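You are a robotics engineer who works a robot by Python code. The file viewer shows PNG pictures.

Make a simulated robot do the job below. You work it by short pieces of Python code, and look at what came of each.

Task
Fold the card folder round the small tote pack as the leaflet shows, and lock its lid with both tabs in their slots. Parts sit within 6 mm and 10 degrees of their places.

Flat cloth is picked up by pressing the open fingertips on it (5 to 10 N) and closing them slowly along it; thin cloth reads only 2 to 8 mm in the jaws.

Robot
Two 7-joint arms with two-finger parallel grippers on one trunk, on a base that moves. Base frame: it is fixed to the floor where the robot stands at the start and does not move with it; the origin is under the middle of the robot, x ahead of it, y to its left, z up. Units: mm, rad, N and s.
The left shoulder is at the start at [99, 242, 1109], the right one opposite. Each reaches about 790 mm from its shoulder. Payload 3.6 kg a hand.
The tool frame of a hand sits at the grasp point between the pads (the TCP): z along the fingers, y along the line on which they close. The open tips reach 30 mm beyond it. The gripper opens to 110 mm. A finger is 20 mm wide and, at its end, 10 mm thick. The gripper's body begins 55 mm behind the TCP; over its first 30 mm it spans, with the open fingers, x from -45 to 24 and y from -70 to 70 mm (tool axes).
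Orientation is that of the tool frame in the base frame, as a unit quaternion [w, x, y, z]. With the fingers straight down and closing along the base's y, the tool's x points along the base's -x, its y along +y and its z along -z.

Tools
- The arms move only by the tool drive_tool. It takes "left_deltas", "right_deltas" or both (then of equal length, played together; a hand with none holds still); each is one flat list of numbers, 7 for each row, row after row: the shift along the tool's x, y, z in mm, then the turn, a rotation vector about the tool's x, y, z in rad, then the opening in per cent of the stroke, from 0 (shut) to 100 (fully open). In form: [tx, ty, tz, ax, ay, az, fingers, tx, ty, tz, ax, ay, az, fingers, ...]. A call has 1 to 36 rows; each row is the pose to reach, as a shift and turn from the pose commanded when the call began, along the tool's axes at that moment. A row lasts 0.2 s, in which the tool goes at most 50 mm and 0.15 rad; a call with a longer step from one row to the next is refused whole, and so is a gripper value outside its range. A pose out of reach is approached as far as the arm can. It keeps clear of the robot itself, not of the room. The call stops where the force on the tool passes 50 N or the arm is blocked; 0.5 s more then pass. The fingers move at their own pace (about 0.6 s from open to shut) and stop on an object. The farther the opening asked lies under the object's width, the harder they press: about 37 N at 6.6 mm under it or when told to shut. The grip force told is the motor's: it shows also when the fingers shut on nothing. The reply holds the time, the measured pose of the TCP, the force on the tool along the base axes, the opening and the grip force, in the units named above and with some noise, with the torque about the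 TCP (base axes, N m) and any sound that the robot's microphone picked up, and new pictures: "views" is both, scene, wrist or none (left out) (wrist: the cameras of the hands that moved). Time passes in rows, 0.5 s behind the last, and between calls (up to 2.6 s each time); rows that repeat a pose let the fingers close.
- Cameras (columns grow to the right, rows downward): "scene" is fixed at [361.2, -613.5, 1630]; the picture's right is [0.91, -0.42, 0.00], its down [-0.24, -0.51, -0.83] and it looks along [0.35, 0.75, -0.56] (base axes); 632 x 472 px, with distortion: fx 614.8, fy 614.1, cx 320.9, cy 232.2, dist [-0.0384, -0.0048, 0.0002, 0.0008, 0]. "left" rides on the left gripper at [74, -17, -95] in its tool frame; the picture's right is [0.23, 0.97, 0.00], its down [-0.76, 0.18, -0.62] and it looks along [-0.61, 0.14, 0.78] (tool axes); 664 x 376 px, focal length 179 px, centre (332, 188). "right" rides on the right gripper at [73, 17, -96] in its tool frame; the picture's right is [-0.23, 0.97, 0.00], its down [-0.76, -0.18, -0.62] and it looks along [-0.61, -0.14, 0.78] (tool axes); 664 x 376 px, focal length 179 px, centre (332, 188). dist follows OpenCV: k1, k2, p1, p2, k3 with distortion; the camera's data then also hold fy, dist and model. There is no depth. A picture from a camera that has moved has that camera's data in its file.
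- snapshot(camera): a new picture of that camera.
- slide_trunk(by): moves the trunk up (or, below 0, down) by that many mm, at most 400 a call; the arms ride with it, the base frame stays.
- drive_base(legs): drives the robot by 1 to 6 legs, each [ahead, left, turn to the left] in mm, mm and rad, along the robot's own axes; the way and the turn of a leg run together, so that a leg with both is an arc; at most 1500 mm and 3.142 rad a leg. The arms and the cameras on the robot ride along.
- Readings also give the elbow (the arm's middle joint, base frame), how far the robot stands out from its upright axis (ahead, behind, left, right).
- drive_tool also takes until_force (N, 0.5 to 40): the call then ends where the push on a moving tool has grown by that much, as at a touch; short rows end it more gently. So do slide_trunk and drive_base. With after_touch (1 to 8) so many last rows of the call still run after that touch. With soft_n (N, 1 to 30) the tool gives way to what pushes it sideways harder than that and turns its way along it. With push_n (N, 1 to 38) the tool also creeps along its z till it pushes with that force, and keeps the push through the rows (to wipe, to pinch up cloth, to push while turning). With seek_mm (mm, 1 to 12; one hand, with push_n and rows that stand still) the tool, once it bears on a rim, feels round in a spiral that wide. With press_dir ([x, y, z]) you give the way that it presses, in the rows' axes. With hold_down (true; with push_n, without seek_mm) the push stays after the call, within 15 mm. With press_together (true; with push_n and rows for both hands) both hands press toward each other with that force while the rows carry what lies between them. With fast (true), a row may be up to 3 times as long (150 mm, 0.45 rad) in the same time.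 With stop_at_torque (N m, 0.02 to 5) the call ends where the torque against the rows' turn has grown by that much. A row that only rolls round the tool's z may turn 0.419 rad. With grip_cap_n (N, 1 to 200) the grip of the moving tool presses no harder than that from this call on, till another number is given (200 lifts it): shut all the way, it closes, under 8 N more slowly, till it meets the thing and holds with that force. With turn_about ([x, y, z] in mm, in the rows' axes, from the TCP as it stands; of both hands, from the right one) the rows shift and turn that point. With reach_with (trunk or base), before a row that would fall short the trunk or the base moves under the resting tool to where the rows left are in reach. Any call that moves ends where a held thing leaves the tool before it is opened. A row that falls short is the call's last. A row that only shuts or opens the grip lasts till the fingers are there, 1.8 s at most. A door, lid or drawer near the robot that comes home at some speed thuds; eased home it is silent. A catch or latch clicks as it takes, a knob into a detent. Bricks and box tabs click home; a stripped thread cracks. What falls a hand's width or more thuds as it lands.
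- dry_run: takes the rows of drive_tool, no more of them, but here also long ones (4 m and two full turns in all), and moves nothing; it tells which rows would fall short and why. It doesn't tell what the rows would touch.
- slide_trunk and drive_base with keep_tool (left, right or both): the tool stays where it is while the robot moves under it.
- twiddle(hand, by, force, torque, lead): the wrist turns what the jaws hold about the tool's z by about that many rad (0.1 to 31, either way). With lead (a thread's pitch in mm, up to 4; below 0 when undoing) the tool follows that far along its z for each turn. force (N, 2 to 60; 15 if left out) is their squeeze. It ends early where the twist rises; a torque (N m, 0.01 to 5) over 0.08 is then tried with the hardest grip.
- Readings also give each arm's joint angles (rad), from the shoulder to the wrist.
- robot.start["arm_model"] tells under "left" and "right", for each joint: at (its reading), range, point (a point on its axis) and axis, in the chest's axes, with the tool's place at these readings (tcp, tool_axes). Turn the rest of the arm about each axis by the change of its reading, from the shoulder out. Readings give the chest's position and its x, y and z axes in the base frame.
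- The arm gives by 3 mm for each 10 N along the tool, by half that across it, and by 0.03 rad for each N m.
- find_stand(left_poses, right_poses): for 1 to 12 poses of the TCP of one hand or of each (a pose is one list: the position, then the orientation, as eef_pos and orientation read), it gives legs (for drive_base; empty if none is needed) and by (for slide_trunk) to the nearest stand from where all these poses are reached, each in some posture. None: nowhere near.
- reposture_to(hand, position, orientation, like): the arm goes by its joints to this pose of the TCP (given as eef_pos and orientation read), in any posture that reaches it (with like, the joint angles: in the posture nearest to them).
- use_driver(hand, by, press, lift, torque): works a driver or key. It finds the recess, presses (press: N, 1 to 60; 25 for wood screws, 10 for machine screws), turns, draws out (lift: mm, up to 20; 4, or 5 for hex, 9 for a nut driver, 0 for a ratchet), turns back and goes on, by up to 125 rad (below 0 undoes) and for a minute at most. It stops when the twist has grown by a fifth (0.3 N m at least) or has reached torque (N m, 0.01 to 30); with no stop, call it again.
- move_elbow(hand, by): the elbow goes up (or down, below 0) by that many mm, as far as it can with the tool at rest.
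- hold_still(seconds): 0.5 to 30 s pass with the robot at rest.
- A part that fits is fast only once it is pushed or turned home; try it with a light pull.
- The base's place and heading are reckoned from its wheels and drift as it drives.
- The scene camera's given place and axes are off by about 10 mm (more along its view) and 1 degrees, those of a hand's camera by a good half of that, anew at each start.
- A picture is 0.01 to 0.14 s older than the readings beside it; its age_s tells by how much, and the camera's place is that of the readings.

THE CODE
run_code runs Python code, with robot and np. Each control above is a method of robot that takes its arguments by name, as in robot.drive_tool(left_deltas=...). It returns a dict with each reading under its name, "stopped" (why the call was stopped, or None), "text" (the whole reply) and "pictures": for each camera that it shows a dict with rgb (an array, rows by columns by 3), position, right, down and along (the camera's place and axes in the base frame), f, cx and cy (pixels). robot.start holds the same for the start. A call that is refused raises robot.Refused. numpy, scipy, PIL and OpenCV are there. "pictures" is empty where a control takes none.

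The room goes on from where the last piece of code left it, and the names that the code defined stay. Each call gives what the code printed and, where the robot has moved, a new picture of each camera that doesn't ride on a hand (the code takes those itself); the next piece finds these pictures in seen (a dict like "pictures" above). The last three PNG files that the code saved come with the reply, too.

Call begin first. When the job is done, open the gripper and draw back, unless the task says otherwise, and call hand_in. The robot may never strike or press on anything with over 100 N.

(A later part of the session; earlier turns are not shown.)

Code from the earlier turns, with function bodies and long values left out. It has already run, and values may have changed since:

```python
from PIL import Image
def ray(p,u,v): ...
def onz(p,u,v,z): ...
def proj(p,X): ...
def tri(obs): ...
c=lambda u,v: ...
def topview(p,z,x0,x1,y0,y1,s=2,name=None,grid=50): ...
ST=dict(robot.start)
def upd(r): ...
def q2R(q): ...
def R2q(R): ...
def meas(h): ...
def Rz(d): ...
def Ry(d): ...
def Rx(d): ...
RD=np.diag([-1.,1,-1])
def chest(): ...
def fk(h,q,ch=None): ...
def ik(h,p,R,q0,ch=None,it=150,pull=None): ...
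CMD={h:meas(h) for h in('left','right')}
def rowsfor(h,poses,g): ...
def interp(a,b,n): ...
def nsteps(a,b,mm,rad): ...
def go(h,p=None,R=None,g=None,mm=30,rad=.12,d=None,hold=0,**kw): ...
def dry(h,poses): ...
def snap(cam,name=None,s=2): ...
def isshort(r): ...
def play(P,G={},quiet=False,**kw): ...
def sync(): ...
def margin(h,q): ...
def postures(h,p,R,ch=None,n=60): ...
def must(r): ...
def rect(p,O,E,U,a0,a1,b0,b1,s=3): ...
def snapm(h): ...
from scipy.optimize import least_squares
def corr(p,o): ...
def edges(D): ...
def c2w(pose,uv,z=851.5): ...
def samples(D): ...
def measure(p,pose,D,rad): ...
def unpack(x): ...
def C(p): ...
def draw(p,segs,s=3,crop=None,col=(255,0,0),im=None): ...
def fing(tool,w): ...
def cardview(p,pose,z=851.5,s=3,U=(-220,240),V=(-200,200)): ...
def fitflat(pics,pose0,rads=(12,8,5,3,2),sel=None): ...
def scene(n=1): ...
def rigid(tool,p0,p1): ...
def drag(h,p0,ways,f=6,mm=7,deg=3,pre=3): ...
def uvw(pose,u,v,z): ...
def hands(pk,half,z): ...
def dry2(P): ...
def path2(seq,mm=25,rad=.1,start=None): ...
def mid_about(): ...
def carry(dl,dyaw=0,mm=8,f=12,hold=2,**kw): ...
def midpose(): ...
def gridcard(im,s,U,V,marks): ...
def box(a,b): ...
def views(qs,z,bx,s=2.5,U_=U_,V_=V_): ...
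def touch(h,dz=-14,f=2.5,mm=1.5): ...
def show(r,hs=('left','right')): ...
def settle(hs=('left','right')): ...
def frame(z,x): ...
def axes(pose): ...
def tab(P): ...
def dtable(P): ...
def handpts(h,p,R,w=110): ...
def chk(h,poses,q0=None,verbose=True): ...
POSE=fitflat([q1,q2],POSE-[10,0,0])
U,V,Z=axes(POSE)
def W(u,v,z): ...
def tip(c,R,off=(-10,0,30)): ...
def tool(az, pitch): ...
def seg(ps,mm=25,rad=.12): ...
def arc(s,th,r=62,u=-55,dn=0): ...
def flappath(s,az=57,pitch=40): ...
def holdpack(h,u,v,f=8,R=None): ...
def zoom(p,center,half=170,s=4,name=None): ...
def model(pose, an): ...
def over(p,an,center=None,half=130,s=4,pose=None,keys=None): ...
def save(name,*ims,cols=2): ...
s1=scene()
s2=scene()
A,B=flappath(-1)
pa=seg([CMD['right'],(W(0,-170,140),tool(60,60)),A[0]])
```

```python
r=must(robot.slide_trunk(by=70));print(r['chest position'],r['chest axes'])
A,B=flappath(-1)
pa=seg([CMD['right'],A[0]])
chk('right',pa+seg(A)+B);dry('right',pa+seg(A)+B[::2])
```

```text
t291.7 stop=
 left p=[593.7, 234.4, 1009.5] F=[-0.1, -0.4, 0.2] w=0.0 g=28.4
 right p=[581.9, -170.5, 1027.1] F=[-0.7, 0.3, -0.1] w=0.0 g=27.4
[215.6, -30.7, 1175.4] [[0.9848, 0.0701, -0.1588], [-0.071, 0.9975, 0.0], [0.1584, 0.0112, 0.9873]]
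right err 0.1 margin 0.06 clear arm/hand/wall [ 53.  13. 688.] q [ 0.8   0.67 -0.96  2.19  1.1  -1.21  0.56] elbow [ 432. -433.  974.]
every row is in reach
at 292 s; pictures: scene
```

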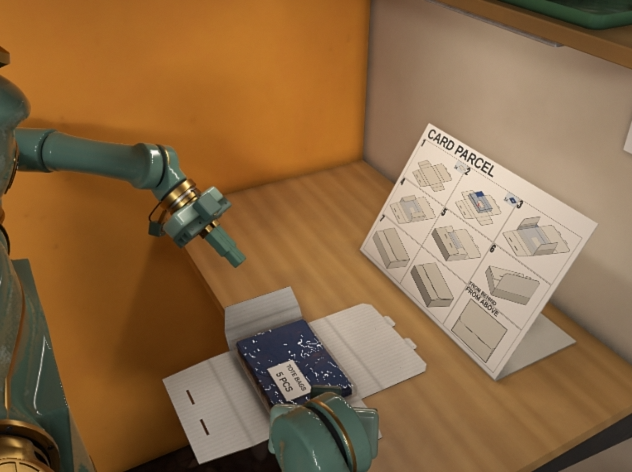

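```python
play({'right':pa},quiet=True)
holdpack('left',20,35)
settle(['right'])
play({'right':seg([CMD['right'],A[1]],mm=8)},until_force=4,quiet=True)
play({'right':seg([CMD['right'],A[2]],mm=4)},until_force=4)
print(ST['right_elbow'],ST['right_joint angles'])
```

```text
t299.3 stop=stopped in row 12 (left hand): the force on the tool changed by as much as 
 left p=[654.4, 104.6, 910.8] F=[-0.3, -0.1, -0.9] w=0.0 g=28.5
t300.3 stop=
 left p=[655.4, 104.7, 909.6] F=[-1.59, 1.3, 6.96] w=0.0 g=28.6
 !! left_still pressing with: 8
t309.2 stop=
 right p=[577.7, -121.4, 842.4] F=[0.2, 0.4, -0.4] w=0.0 g=27.0
 !! left_still pressing with: 8
[356.8, -501.6, 984.8] [0.522, 0.918, -0.942, 2.18, 0.97, -0.817, 0.281]
at 309 s; pictures: scene
```

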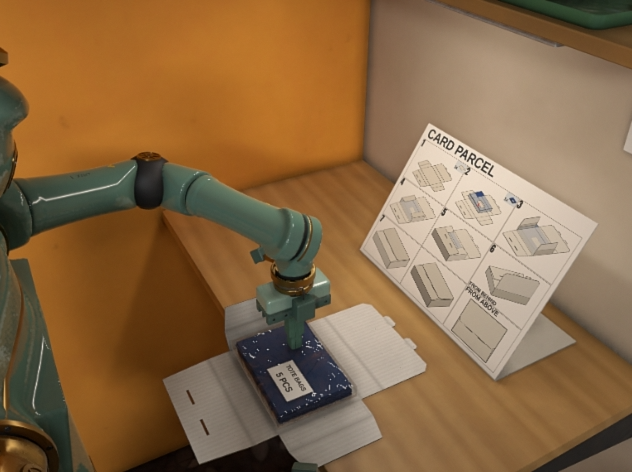

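```python
play({'right':seg([CMD['right'],B[0]],mm=4)+B[1:]+[B[-1]]*4},until_force=6)
s1=scene()
go('right',d=-55*V+15*Z,mm=8,quiet=True,hold=3)
s2=scene()
save('a.png',over(s1,dict(L1=65,R1=98,R2=15),W(0,-40,30),110,s=3),over(s2,dict(L1=65,R1=70),W(0,-40,30),110,s=3))
```

```text
t316.0 stop=
 right p=[614.2, -46.7, 925.5] F=[0.38, -1.84, -0.25] w=0.0 g=27.4
 !! left_still pressing with: 8
at 318 s; pictures: scene, a.png
```

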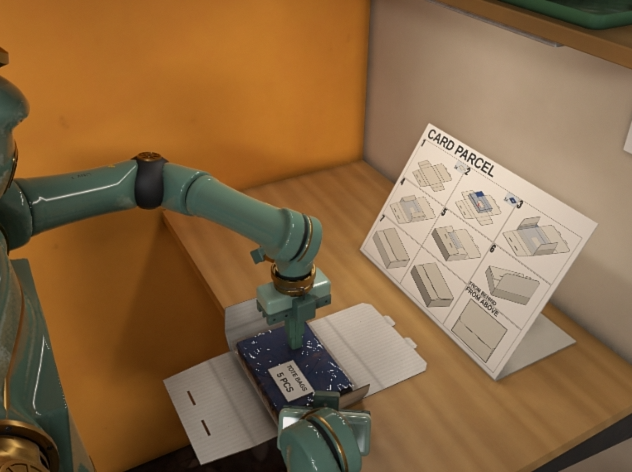

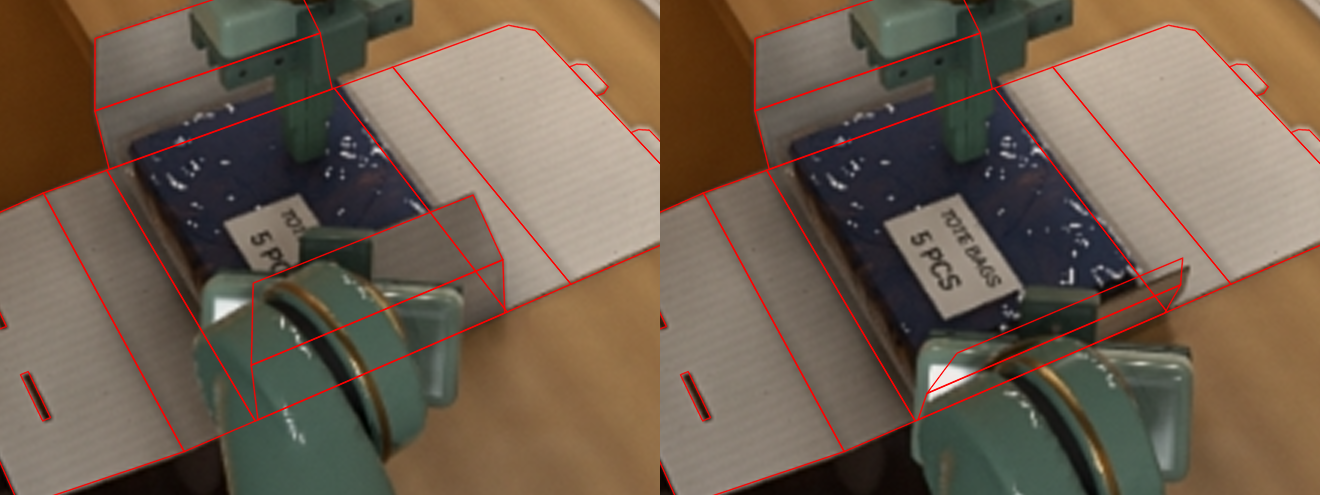

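```python
TIPC=np.array([(x,y,30.) for x in(-10,10) for y in(-10,10)])
def pusher(c,n,R,gap=0):
    # fingertip centre over the point c, the leading corner touching the plane through c (push direction n)
    ctr=R@np.array([0,0,30.]);sup=((TIPC@R.T-ctr)@n).max()
    return (c-ctr-n*(sup+gap),R)
def sideflap(s,beta,alpha=96,r=26,gap=0,u=0):
    a,b=np.radians(alpha),np.radians(beta);e=s*V
    h1=W(u,s*99,1)+36.3*(e*np.cos(a)+Z*np.sin(a));d=e*np.cos(b)+Z*np.sin(b);n=-e*np.sin(b)+Z*np.cos(b)
    return pusher(h1+r*d,n,tool(-s*90,60),gap+1)
CMD['left']=meas('left');go('left',d=[0,0,75],quiet=True)
P={}
for h,s in(('left',1),('right',-1)):
    st=sideflap(s,65,65,gap=12)
    P[h]=seg([CMD[h],(st[0]+30*Z+s*10*V,st[1]),st]);chk(h,P[h]+[sideflap(s,b) for b in range(100,190,10)])
play(P,quiet=True);settle()
P={h:interp(CMD[h],sideflap(s,65,65,gap=3),2)+[sideflap(s,b,min(b,96)) for b in range(70,186,5)]+[sideflap(s,187)]*4 for h,s in(('left',1),('right',-1))}
play(P,until_force=8)
s1=scene();q1=snap('left');q1['h']='left';q2=snap('right');q2['h']='right'
an=dict(L1=96,L2=91,R1=96,R2=91)
save('a.png',over(s1,an,W(0,0,30),110,s=3),over(q1,an,W(0,90,30),110,s=3),over(q2,an,W(0,-90,30),110,s=3))
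```

```text
left err 0.3 margin 0.63 clear arm/hand/wall [114.  87. 115.] q [ 1.23  0.84 -1.19  1.81  2.02 -1.47 -0.3 ] elbow [ 408.  440. 1072.]
right err 0.1 margin 0.33 clear arm/hand/wall [114.  86. 674.] q [ 1.22  0.46 -1.18  1.73  1.81 -1.54  0.01] elbow [ 517. -366. 1039.]
t329.0 stop=
 left p=[626.2, 150.8, 917.8] F=[-0.12, 1.98, 2.75] w=0.0 g=28.9
 right p=[641.1, -15.0, 916.8] F=[-0.83, -1.64, 3.3] w=0.0 g=27.5
at 329 s; pictures: scene, a.png
```

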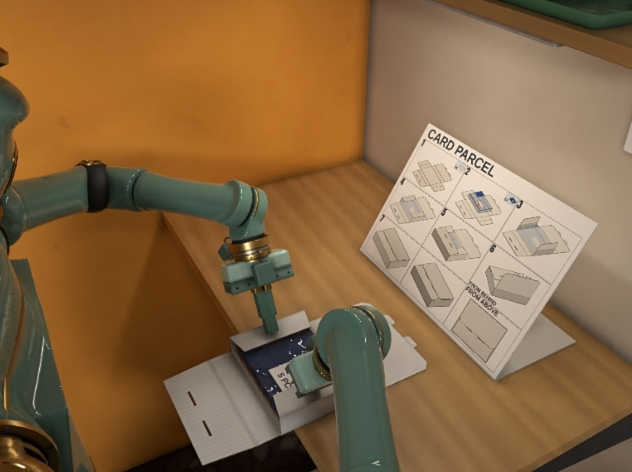

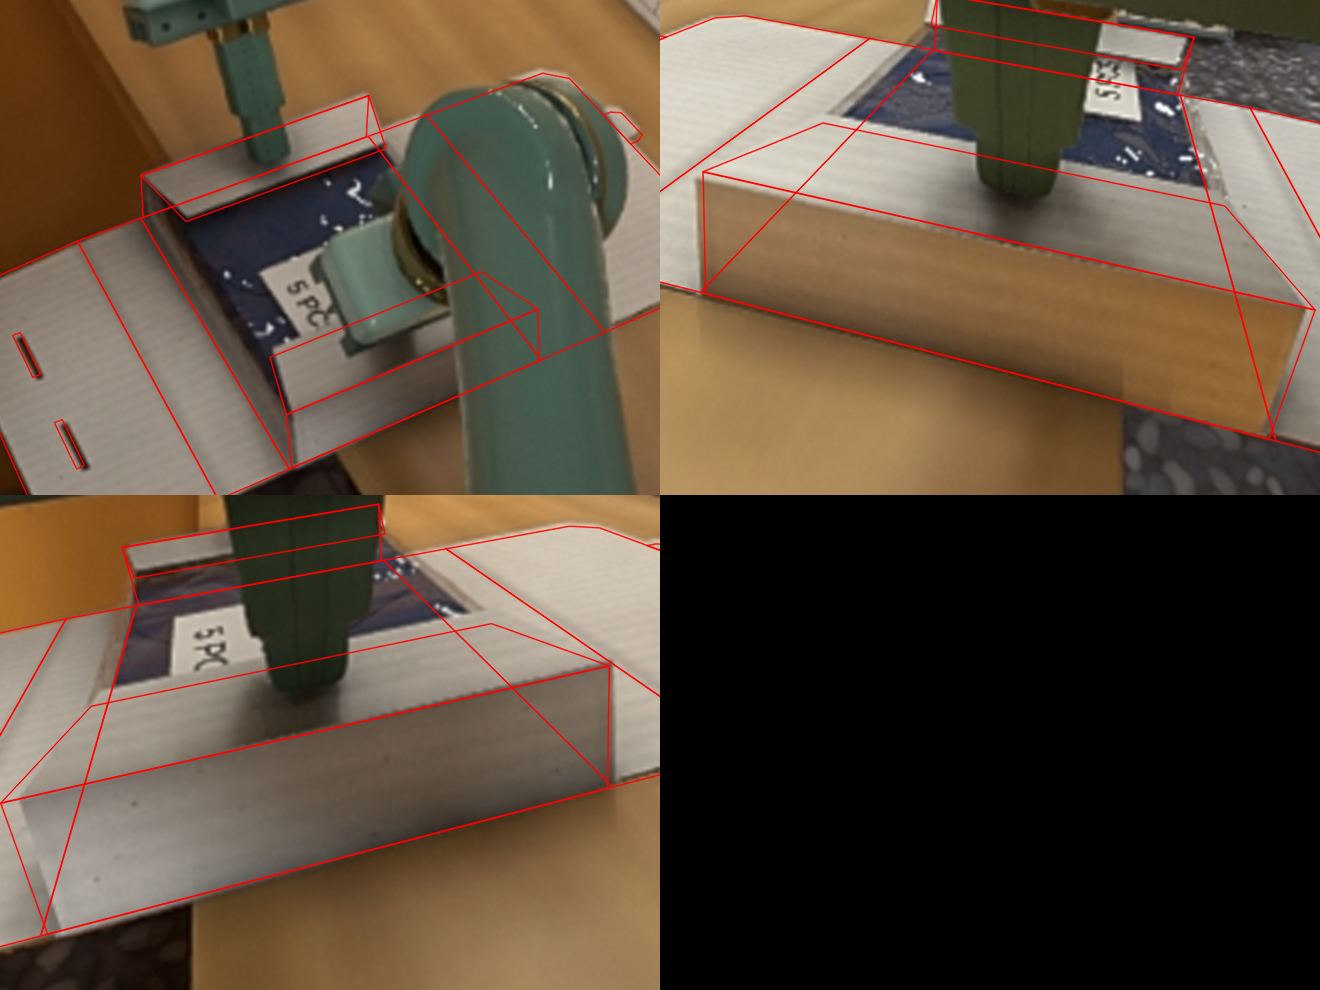

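```python
P={h:interp(CMD[h],(CMD[h][0]-6*Z+s*1.5*V,CMD[h][1]),8) for h,s in(('left',1),('right',-1))}
play(P,until_force=4)
r=upd(robot.hold_still(seconds=2));show(r)
P={h:seg([CMD[h],(CMD[h][0]+25*Z+s*12*V,CMD[h][1]),(CMD[h][0]+60*Z+s*50*V,CMD[h][1])],mm=6) for h,s in(('left',1),('right',-1))}
play(P,quiet=True)
go('right',W(0,-260,170),tool(45,80),quiet=True)
go('left',W(-45,30,130),tool(0,75),g=100,quiet=True)
s1=scene();q1=snapm('left');POSE=fitflat([q1,s1],POSE,sel=lambda P:np.abs(P[:,0])>80)
an=dict(L1=68,L2=65,R1=68,R2=65)
save('a.png',over(s1,an,W(0,0,30),110,s=4),over(q1,an,W(0,0,30),160,s=3.5),cols=1)
```

```text
t330.4 stop=stopped in row 4 (right hand): the force on the tool changed by as much as 
 left p=[626.2, 152.2, 917.3] F=[-0.6, 0.4, 2.7] w=0.0 g=28.5
 right p=[639.5, -15.4, 915.6] F=[1.0, -0.4, 1.5] w=0.0 g=27.5
t332.4 stop=
 left p=[626.2, 151.8, 917.5] F=[-0.2, 0.24, 1.94] w=0.0 g=28.2
 right p=[639.6, -15.5, 915.6] F=[-0.55, 0.09, 2.08] w=0.0 g=27.8
fit [636.09  68.47   4.57] med 0.34 [82, 121]
at 341 s; pictures: scene, a.png
```

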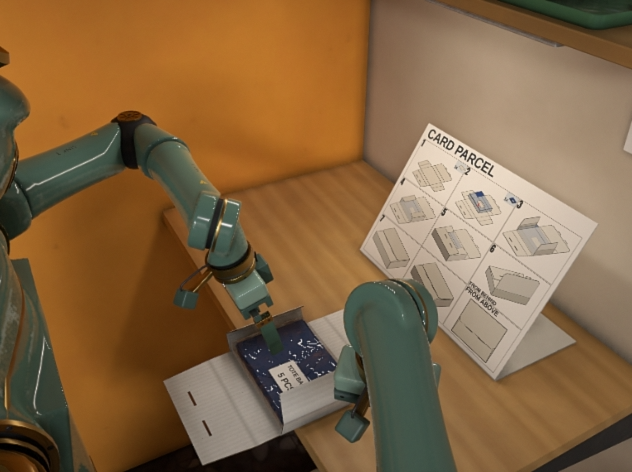

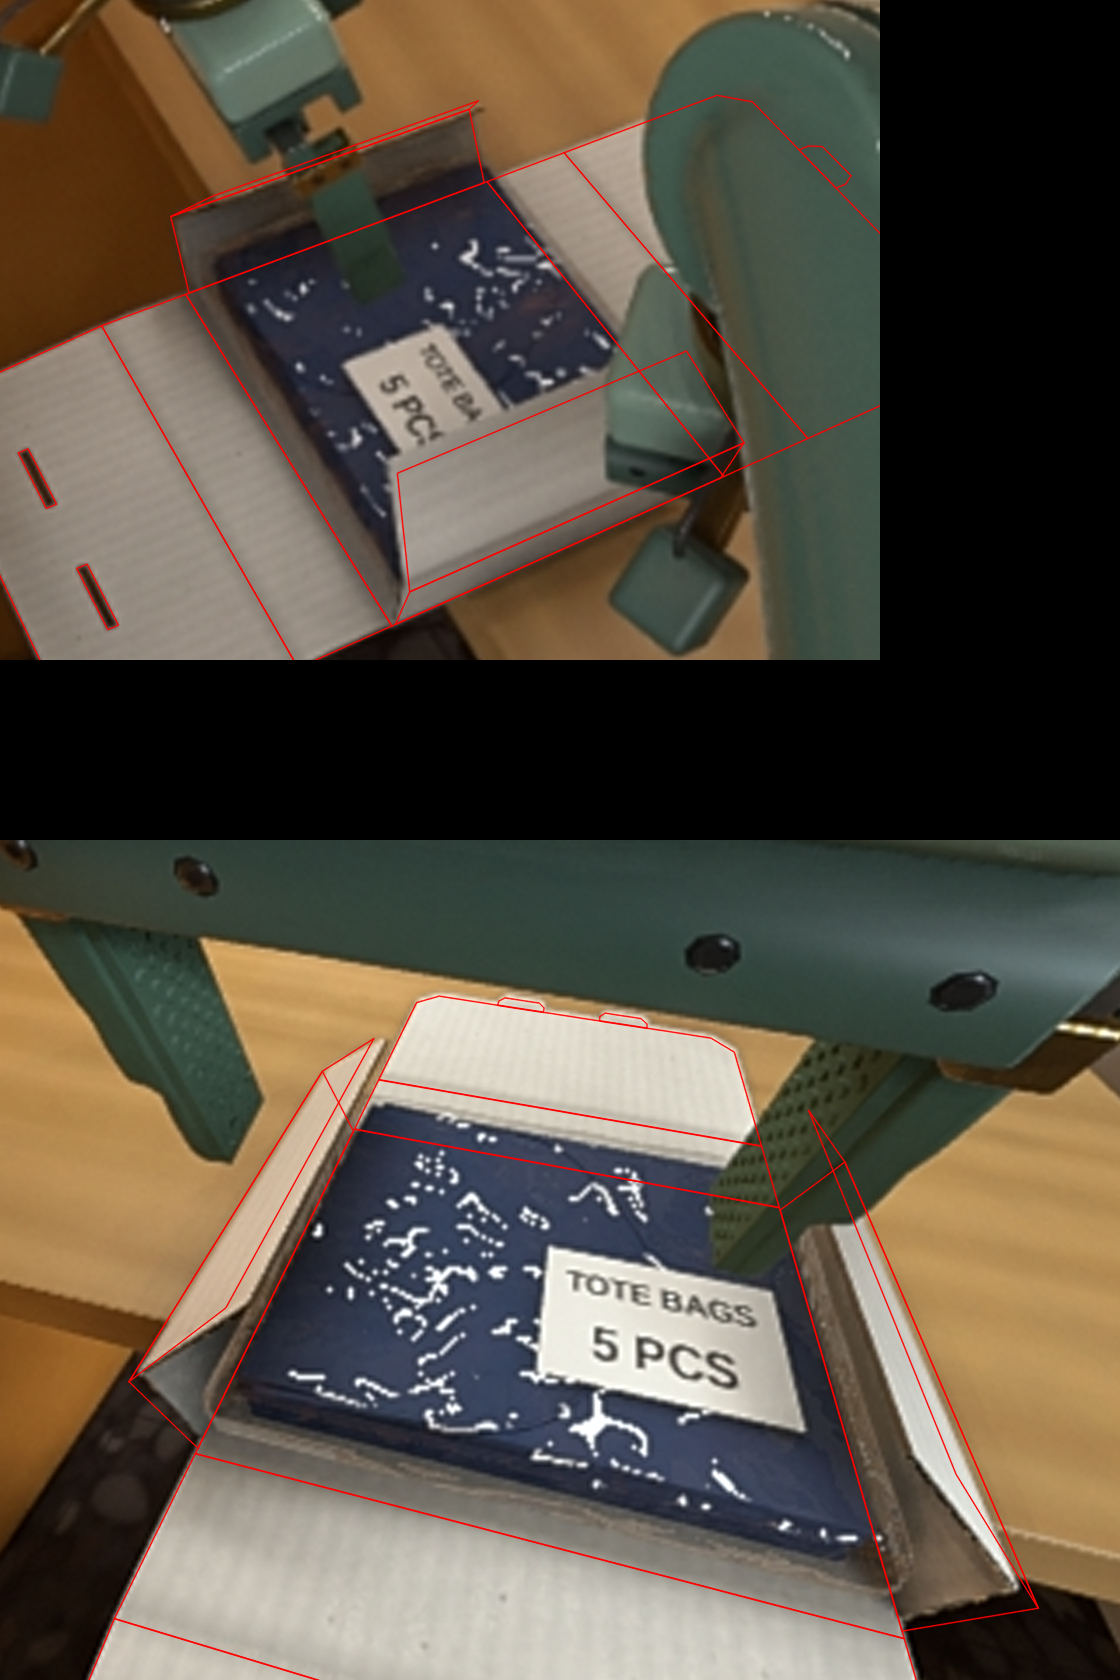

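```python
U,V,Z=axes(POSE)
Rf=tool(88,38)
def sarc(th,r=98,v=-74,dn=0):
    t=np.radians(th);d=-U*np.cos(t)+Z*np.sin(t);n=U*np.sin(t)+Z*np.cos(t)
    off=np.interp(th,[0,30,60,90],[13,17,16,11])
    return tip(W(-73.8,v,1)+r*d-off*n,Rf)
A=[tip(W(-172,-160,90),Rf),tip(W(-172,-125,-20),Rf),tip(W(-172,-74,-20),Rf)]
B=[sarc(th,v=np.interp(th,[30,80],[-74,-55])) for th in range(0,101,5)]
pa=seg([CMD['right'],A[0]])
chk('right',pa+seg(A)+B);dry('right',pa[::2]+seg(A,40)+B[::2])
```

```text
right err 0.2 margin 0.06 clear arm/hand/wall [ 96.  64. 701.] q [ 1.09  0.7  -1.14  2.07  1.76 -1.08 -0.12] elbow [ 475. -436. 1030.]
every row is in reach
at 341 s; pictures: scene
```

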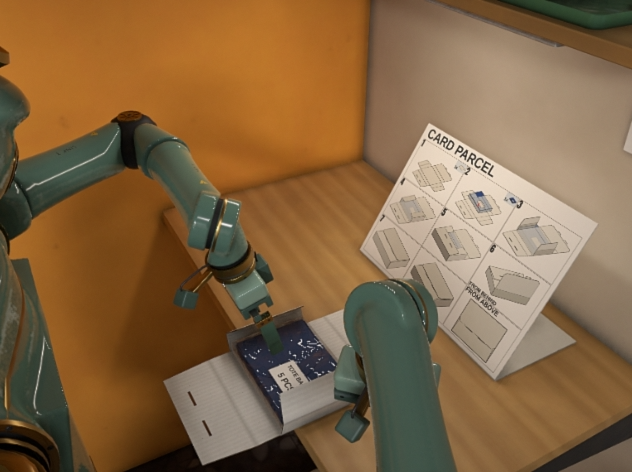

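```python
go('left',W(20,40,150),tool(-90,90),g=0,quiet=True)
holdpack('left',50,25)
play({'right':pa},quiet=True);settle(['right'])
play({'right':seg([CMD['right'],A[1]],mm=10)},until_force=4,quiet=True)
play({'right':seg([CMD['right'],A[2]],mm=6)},until_force=4)
r=play({'right':seg([CMD['right'],B[0]],mm=4)+B[1:]+[B[-1]]*4},until_force=6)
s1=scene()
save('a.png',over(s1,dict(L1=70,L2=68,R1=70,R2=68,S1=92,S2=12),W(-50,0,40),110,s=4))
```

```text
t349.4 stop=stopped in row 10 (left hand): the force on the tool changed by as much as 
 left p=[686.6, 96.0, 910.4] F=[0.6, 1.1, 0.9] w=0.4 g=29.0
t350.3 stop=
 left p=[686.7, 96.0, 910.3] F=[0.32, 0.61, 5.88] w=0.4 g=29.2
 !! left_still pressing with: 8
t361.2 stop=
 right p=[472.5, -45.9, 840.7] F=[-0.3, 0.3, 0.6] w=0.0 g=27.4
 !! left_still pressing with: 8
t369.2 stop=stopped in row 23 (right hand): the force on the tool changed by as much as
 right p=[560.0, -19.5, 959.1] F=[-1.1, 0.0, 0.5] w=0.0 g=27.5
 !! left_still pressing with: 8
at 369 s; pictures: scene, a.png
```

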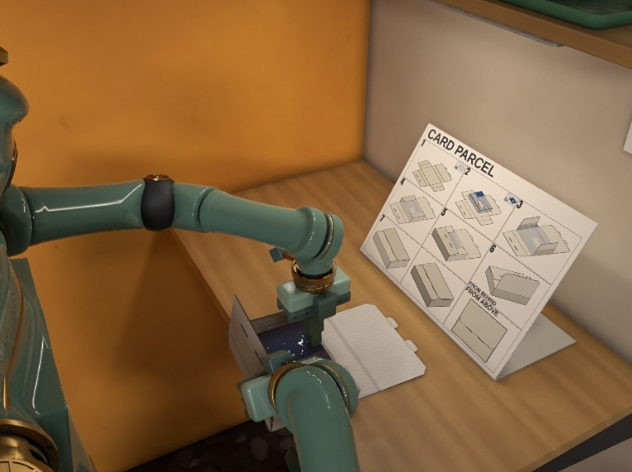

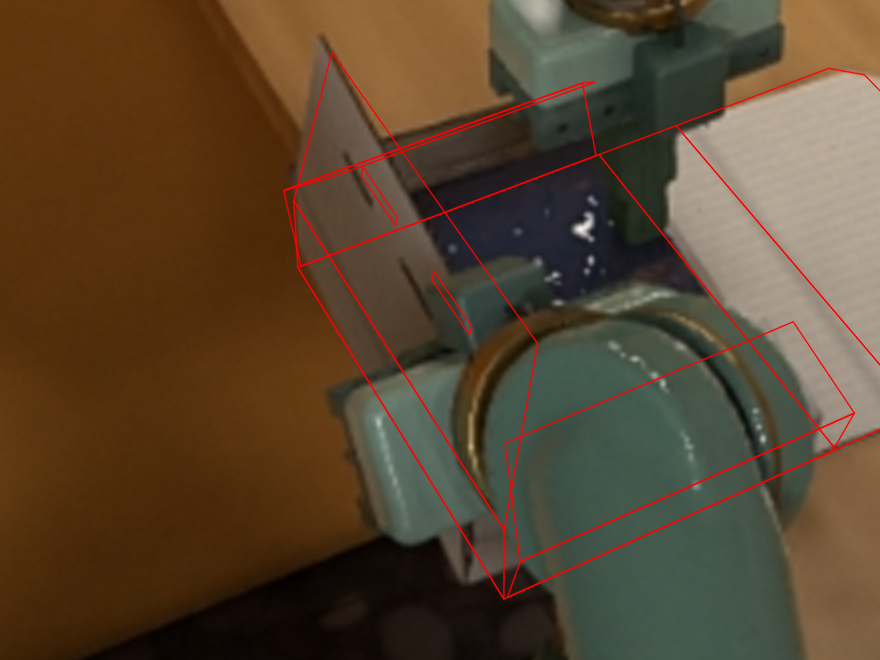

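```python
q1=snapm('left');q2=snapm('right');show(ST)
P2=fitflat([s1],POSE+[0,0,-4],rads=(14,10,6,3,2),sel=lambda P:P[:,0]>80)
an=dict(L1=70,L2=68,R1=70,R2=68,S1=88,S2=10)
save('a.png',over(q1,an,s=2,pose=P2),over(q2,an,s=2,pose=P2),cols=1)
save('b.png',over(s1,an,W(0,0,40),130,s=4,pose=P2))
```

```text
t370.2 stop=
 left p=[686.6, 95.9, 910.3] F=[-1.3, 1.2, 7.85] w=0.4 g=29.0
 right p=[561.2, -21.4, 959.6] F=[-0.72, -0.09, 0.54] w=0.0 g=27.5
 !! arm_model: {'left': {'at': [0.41661, 2.2705, 0.04398, 2.04134, 2.8599, -1.79123, 0.94248], 'range': [[-1.15192, 2.96706], [-0.40143, 2.56563], [-2.56563, 2.56563], [0.03491, 2.51327], [-2.86234, 2.86234], [-2.86
 !! left hand out of reach, approached as far as the arm can: row 14 (row 14: joint 1, 2 at its end (1 is at the shoulder); short by 4.0 mm and 0.0 rad)
 !! right_still pressing with: 8
 !! left_still pressing with: 8
 !! right hand out of reach, approached as far as the arm can: row 12 (row 12: joint 4 at its end (1 is at the shoulder); short by 10.0 mm and 0.035 rad)
fit [634.3   76.59   0.22] med 0.17 [79]
at 370 s; pictures: scene, a.png, b.png
```

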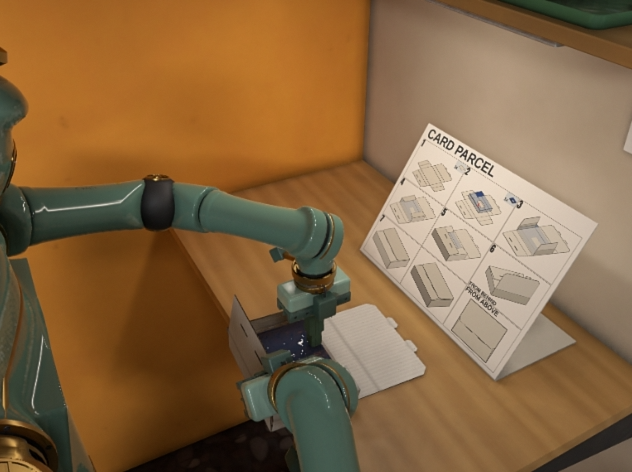

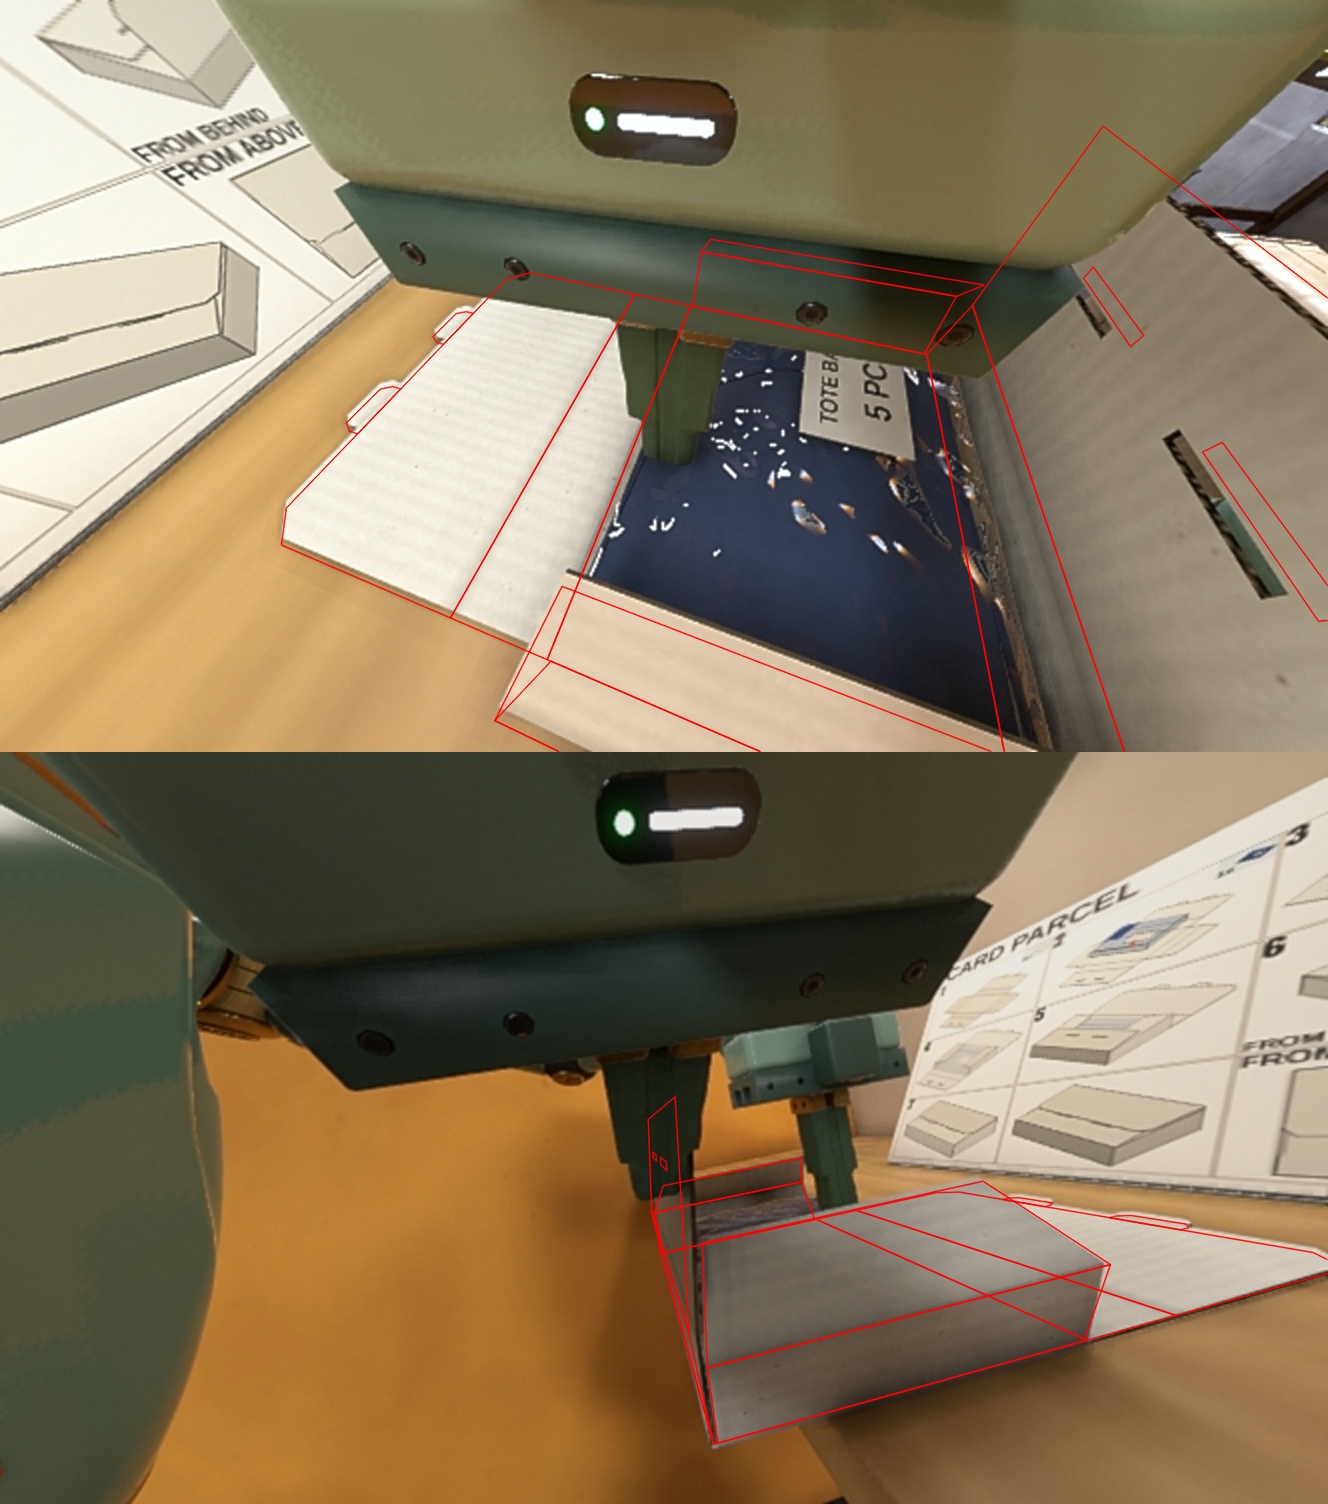

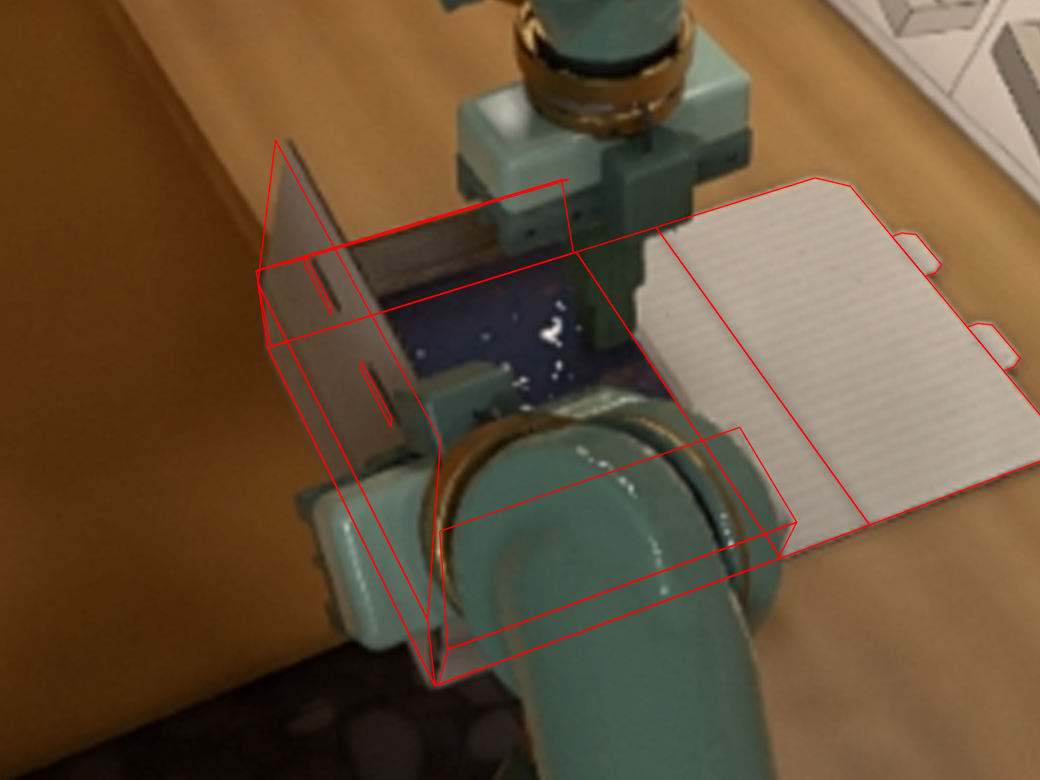

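```python
def upd(r):
    for k in [k for k in ST if any(w in k for w in('reach','pressing','stopped in','arm_model','mean force','sound','heard'))]: del ST[k]
    for k,v in r.items():
        if k not in('pictures','text'): ST[k]=v
    return r
POSE=P2;U,V,Z=axes(POSE)
CMD['right']=meas('right')
a=CMD['right'];play({'right':seg([a,(a[0]-25*U-12*V,a[1]),(a[0]-40*U-70*V+10*Z,a[1])],mm=6)},quiet=True)
CMD['left']=meas('left');go('left',d=90*Z+10*U,quiet=True)
go('left',W(20,120,160),tool(-70,80),g=100,quiet=True)
q1=snapm('left');q2=snapm('right');s1=scene()
POSE=fitflat([q1,s1],POSE,sel=lambda P:P[:,0]>80)
an=dict(L1=70,L2=68,R1=70,R2=68,S1=70,S2=0)
save('a.png',over(q1,an,s=2),over(q2,an,s=2),cols=1)
```

```text
fit [634.19  75.58   0.1 ] med 0.55 [69, 88]
at 377 s; pictures: scene, a.png
```

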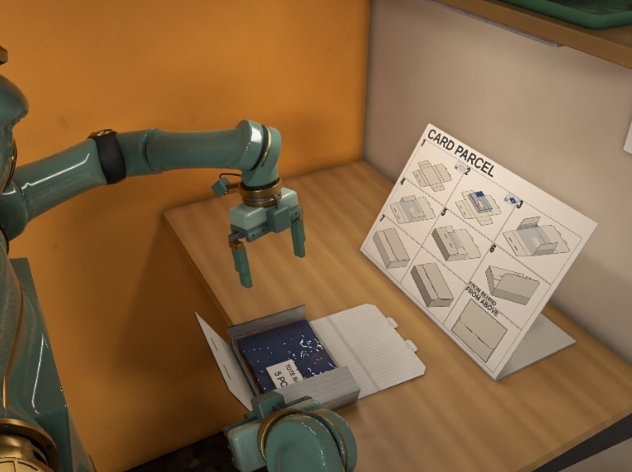

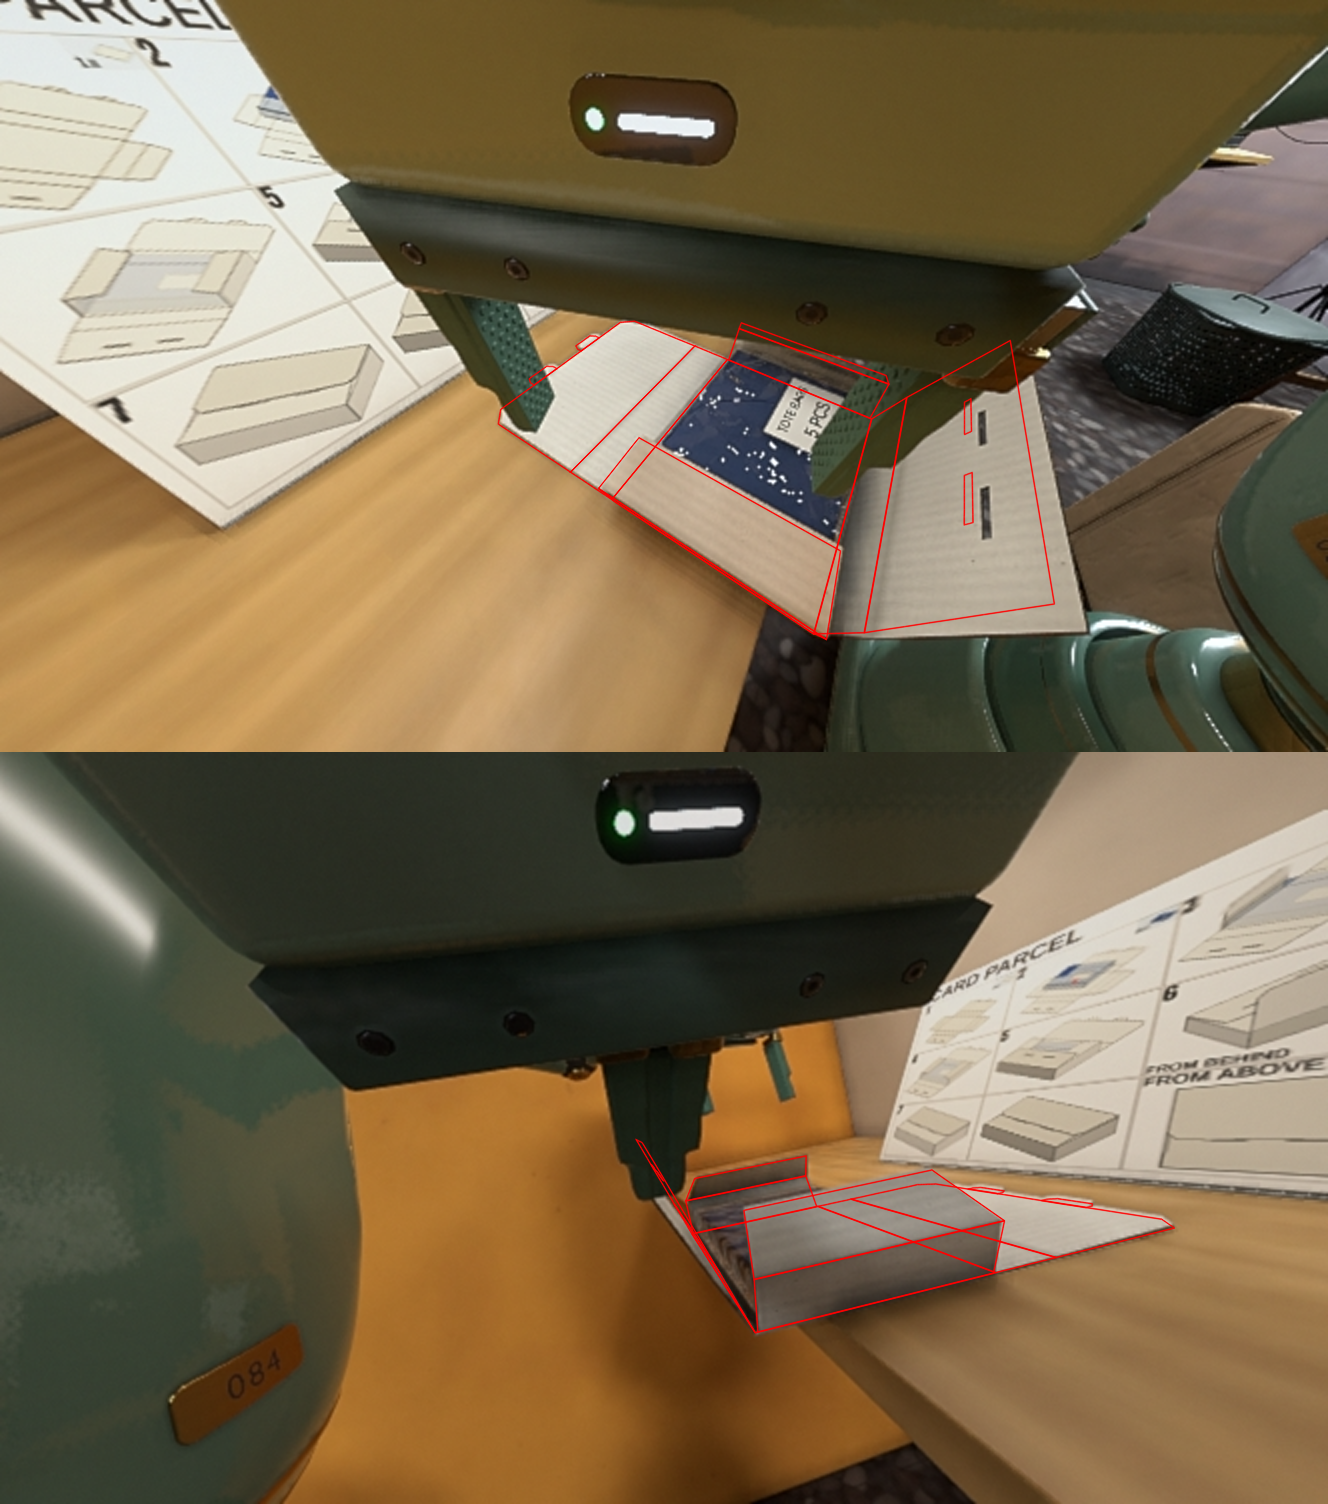

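```python
def pix(x,y,s=2): return (663.5-(x+.5)/s,375.5-(y+.5)/s)
def fitang(obs,an,keys,pose=None,free=False):
    pose=np.array(POSE if pose is None else pose)
    def res(x):
        a=dict(an);a.update(zip(keys,x));M=model(pose+(x[-3:] if free else 0),a)
        return np.concatenate([proj(C(p_),M[k][i] if i is not None else M[k].mean(0))[0]-uv for p_,k,i,uv in obs])
    s_=least_squares(res,[an.get(k,0) for k in keys]+([0,0,0] if free else []));a=dict(an);a.update(zip(keys,s_.x.round(1)));print(dict(zip(keys,s_.x.round(1))),s_.x[len(keys):],s_.fun.round(1));return a
AN=fitang([(q1,'S2',1,pix(1088,630)),(q1,'slot1',None,pix(986,513)),(q1,'slot2',None,pix(983,427)),(s1,'S2',1,(194.5,312))],an,['S1','S2'])
U,V,Z=axes(POSE)
M=model(POSE,AN);h1=(M['S2'][0]+M['S2'][3])/2;h2=(M['S2'][1]+M['S2'][2])/2;d2=(h2-h1)/81.8
TG=np.array([662,25,93.8])
for h in('right','left'):
  for sx in(1,-1):
    Rp=frame(-d2,sx*V);g0=(h1+45*d2,Rp);pre=(g0[0]+80*d2,Rp)
    way=[POSE,[660,70,8],[672,50,50],TG]
    ps=[]
    for a,b in zip(way[:-1],way[1:]): ps+=[rigid(g0,POSE,np.array(a)+(np.array(b)-a)*k/5) for k in range(1,6)]
    pa=seg([CMD[h],(pre[0]+[30,-60*(h=='right'),40],Rp),pre,g0],40,.3)+ps
    chk(h,pa);dry(h,pa)
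```

```text
{'S1': np.float64(58.6), 'S2': np.float64(7.4)} [] [ 0.4 -1.  -0.1  0.2  0.5 -0.4 -0.3 -1.4]
right err 107.0 margin 0.03 clear arm/hand/wall [123.  97. 487.] q [ 0.68 -0.37  0.09  1.71  1.33 -2.83  1.41] elbow [ 412. -148.  935.]
right hand would fall short: row 3, 4, 5, 6, 7, 8, 9, 10, 11, 12, 13, 14, 15, 16, 17, 18, 19, 20, 21, 22 (row 3: joint 4 at its end (1 is at the shoulder); short by 10.0 mm and 0.244 rad; another posture of the arm reaches the last pose; with reach_with the robot looks for a place from which the rows are in reach)
right err 0.2 margin 0.12 clear arm/hand/wall [125.  97. 520.] q [ 1.45  0.62 -1.43  1.68  1.98 -1.44 -1.72] elbow [ 522. -410. 1103.]
every row is in reach
left err 22.8 margin 0.03 clear arm/hand/wall [125.  97. 172.] q [ 1.64 -0.37 -1.75  0.75  2.21 -2.19  1.91] elbow [ 504.   91. 1143.]
left hand would fall short: row 24 (row 24: joint 2 at its end (1 is at the shoulder); short by 12.0 mm and 0.105 rad; the last pose is in reach with the trunk moved by -150.0 mm; with reach_with the robot looks for a place from which the rows are in reach)
left err 271.6 margin 0.03 clear arm/hand/wall [125.  97. 150.] q [ 1.69 -0.37 -2.54  0.46  2.83 -1.07  2.97] elbow [ 508.  103. 1138.]
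left hand would fall short: row 8, 9, 10, 11, 12, 13, 14, 15, 16, 17, 18, 19, 20, 21, 29 (row 8: joint 7 at its end (1 is at the shoulder); short by 4.0 mm and 0.052 rad; the last pose is in reach with the trunk moved by -150.0 mm; with reach_with the robot looks for a place from which the rows are in reach)
at 377 s; pictures: scene
```

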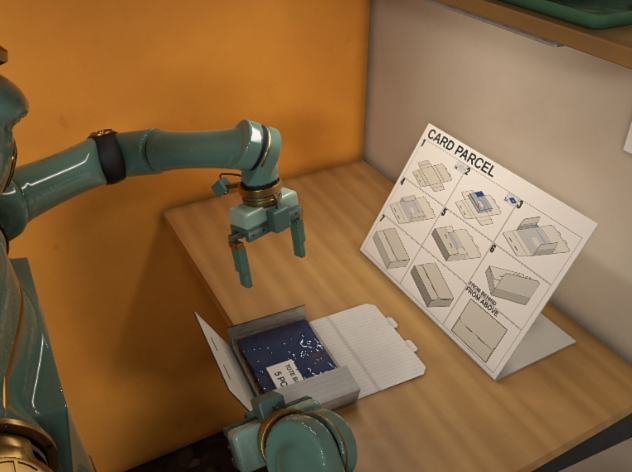

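```python
go('left',[620,330,1060],Rz(0)@RD,quiet=True)
Rp=frame(-d2,-V);g0=(h1+45*d2,Rp);pre=(g0[0]+80*d2,Rp)
a=CMD['right']
pa=seg([a,(a[0]+[15,0,40],a[1]),(pre[0]+[30,-40,30],Rp),pre]);chk('right',pa);dry('right',pa)
play({'right':pa},{'right':40},quiet=True);settle()
play({'right':seg([CMD['right'],g0],mm=8)},until_force=3)
q2=snapm('right');save('a.png',over(q2,AN,s=2))
```

```text
right err 0.1 margin 0.15 clear arm/hand/wall [172. 137. 520.] q [ 1.93 -0.15 -1.7   1.96  1.98 -1.94  1.24] elbow [ 543. -176. 1231.]
every row is in reach
t388.1 stop=
 right p=[525.7, 75.6, 924.8] F=[0.2, -0.8, -0.4] w=43.4 g=0.1
at 389 s; pictures: scene, a.png
```

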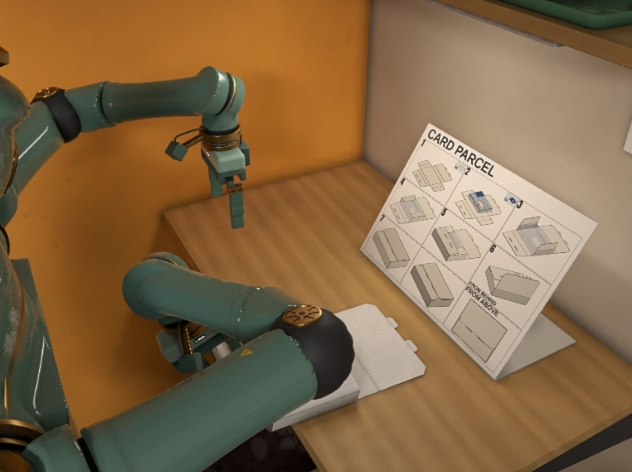

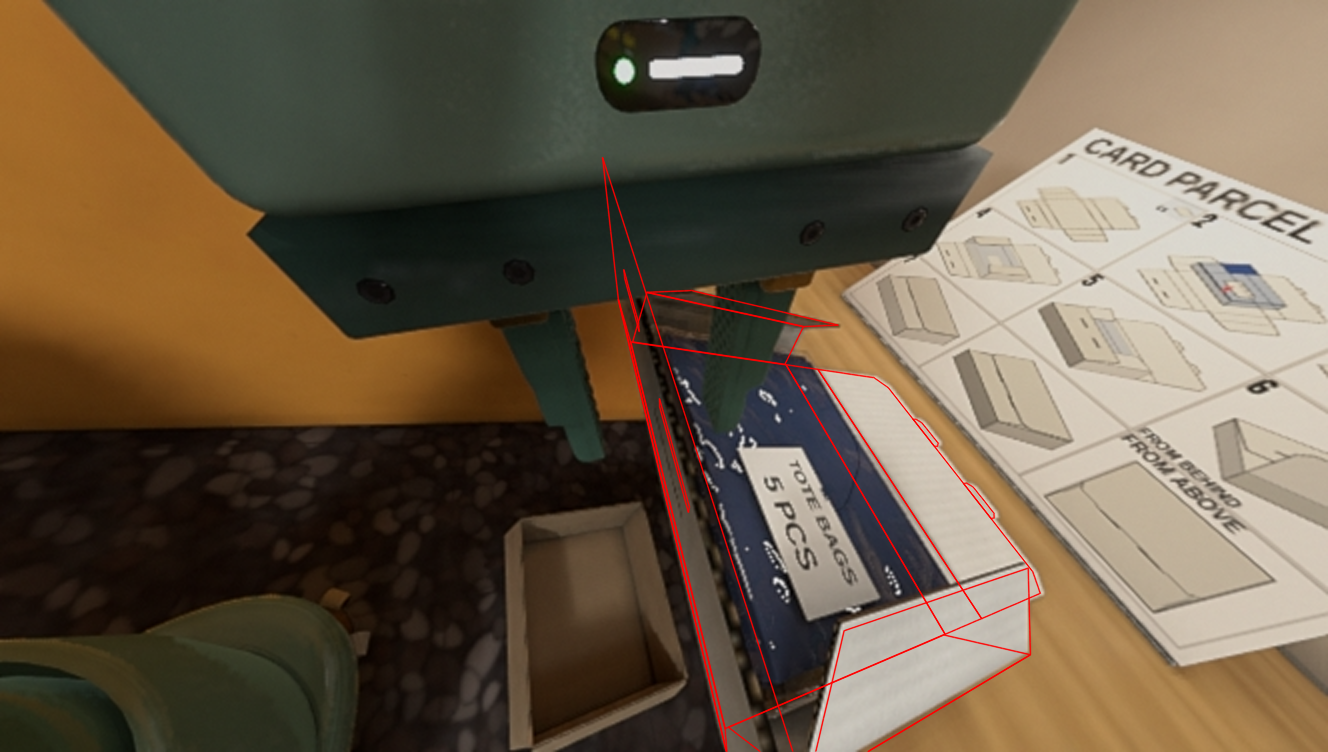

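```python
play({'right':[CMD['right']]*6},{'right':0},grip_cap_n=15)
way=[POSE,[660,70,8],[672,50,50],TG];ps=[]
for (a,b),n in zip(zip(way[:-1],way[1:]),(6,14,14)): ps+=[rigid(g0,POSE,np.array(a)+(np.array(b)-a)*k/n) for k in range(1,n+1)]
play({'right':ps+[ps[-1]]*2})
s1=scene();POSE=fitflat([s1],TG,sel=lambda P:P[:,0]>80);print(tab(np.r_[POSE[:2],850]))
save('a.png',over(s1,AN,W(30,0,30),140,s=3.5))
```

```text
t392.0 stop=
 right p=[525.3, 75.1, 925.2] F=[-0.25, 0.36, 0.48] w=1.9 g=16.7
t399.3 stop=
 right p=[670.8, -88.0, 926.2] F=[0.24, -0.47, 0.88] w=1.9 g=16.9
fit [662.63  22.71  93.22] med 0.15 [87]
[[ 62.41 266.16   0.  ]]
at 399 s; pictures: scene, a.png
```

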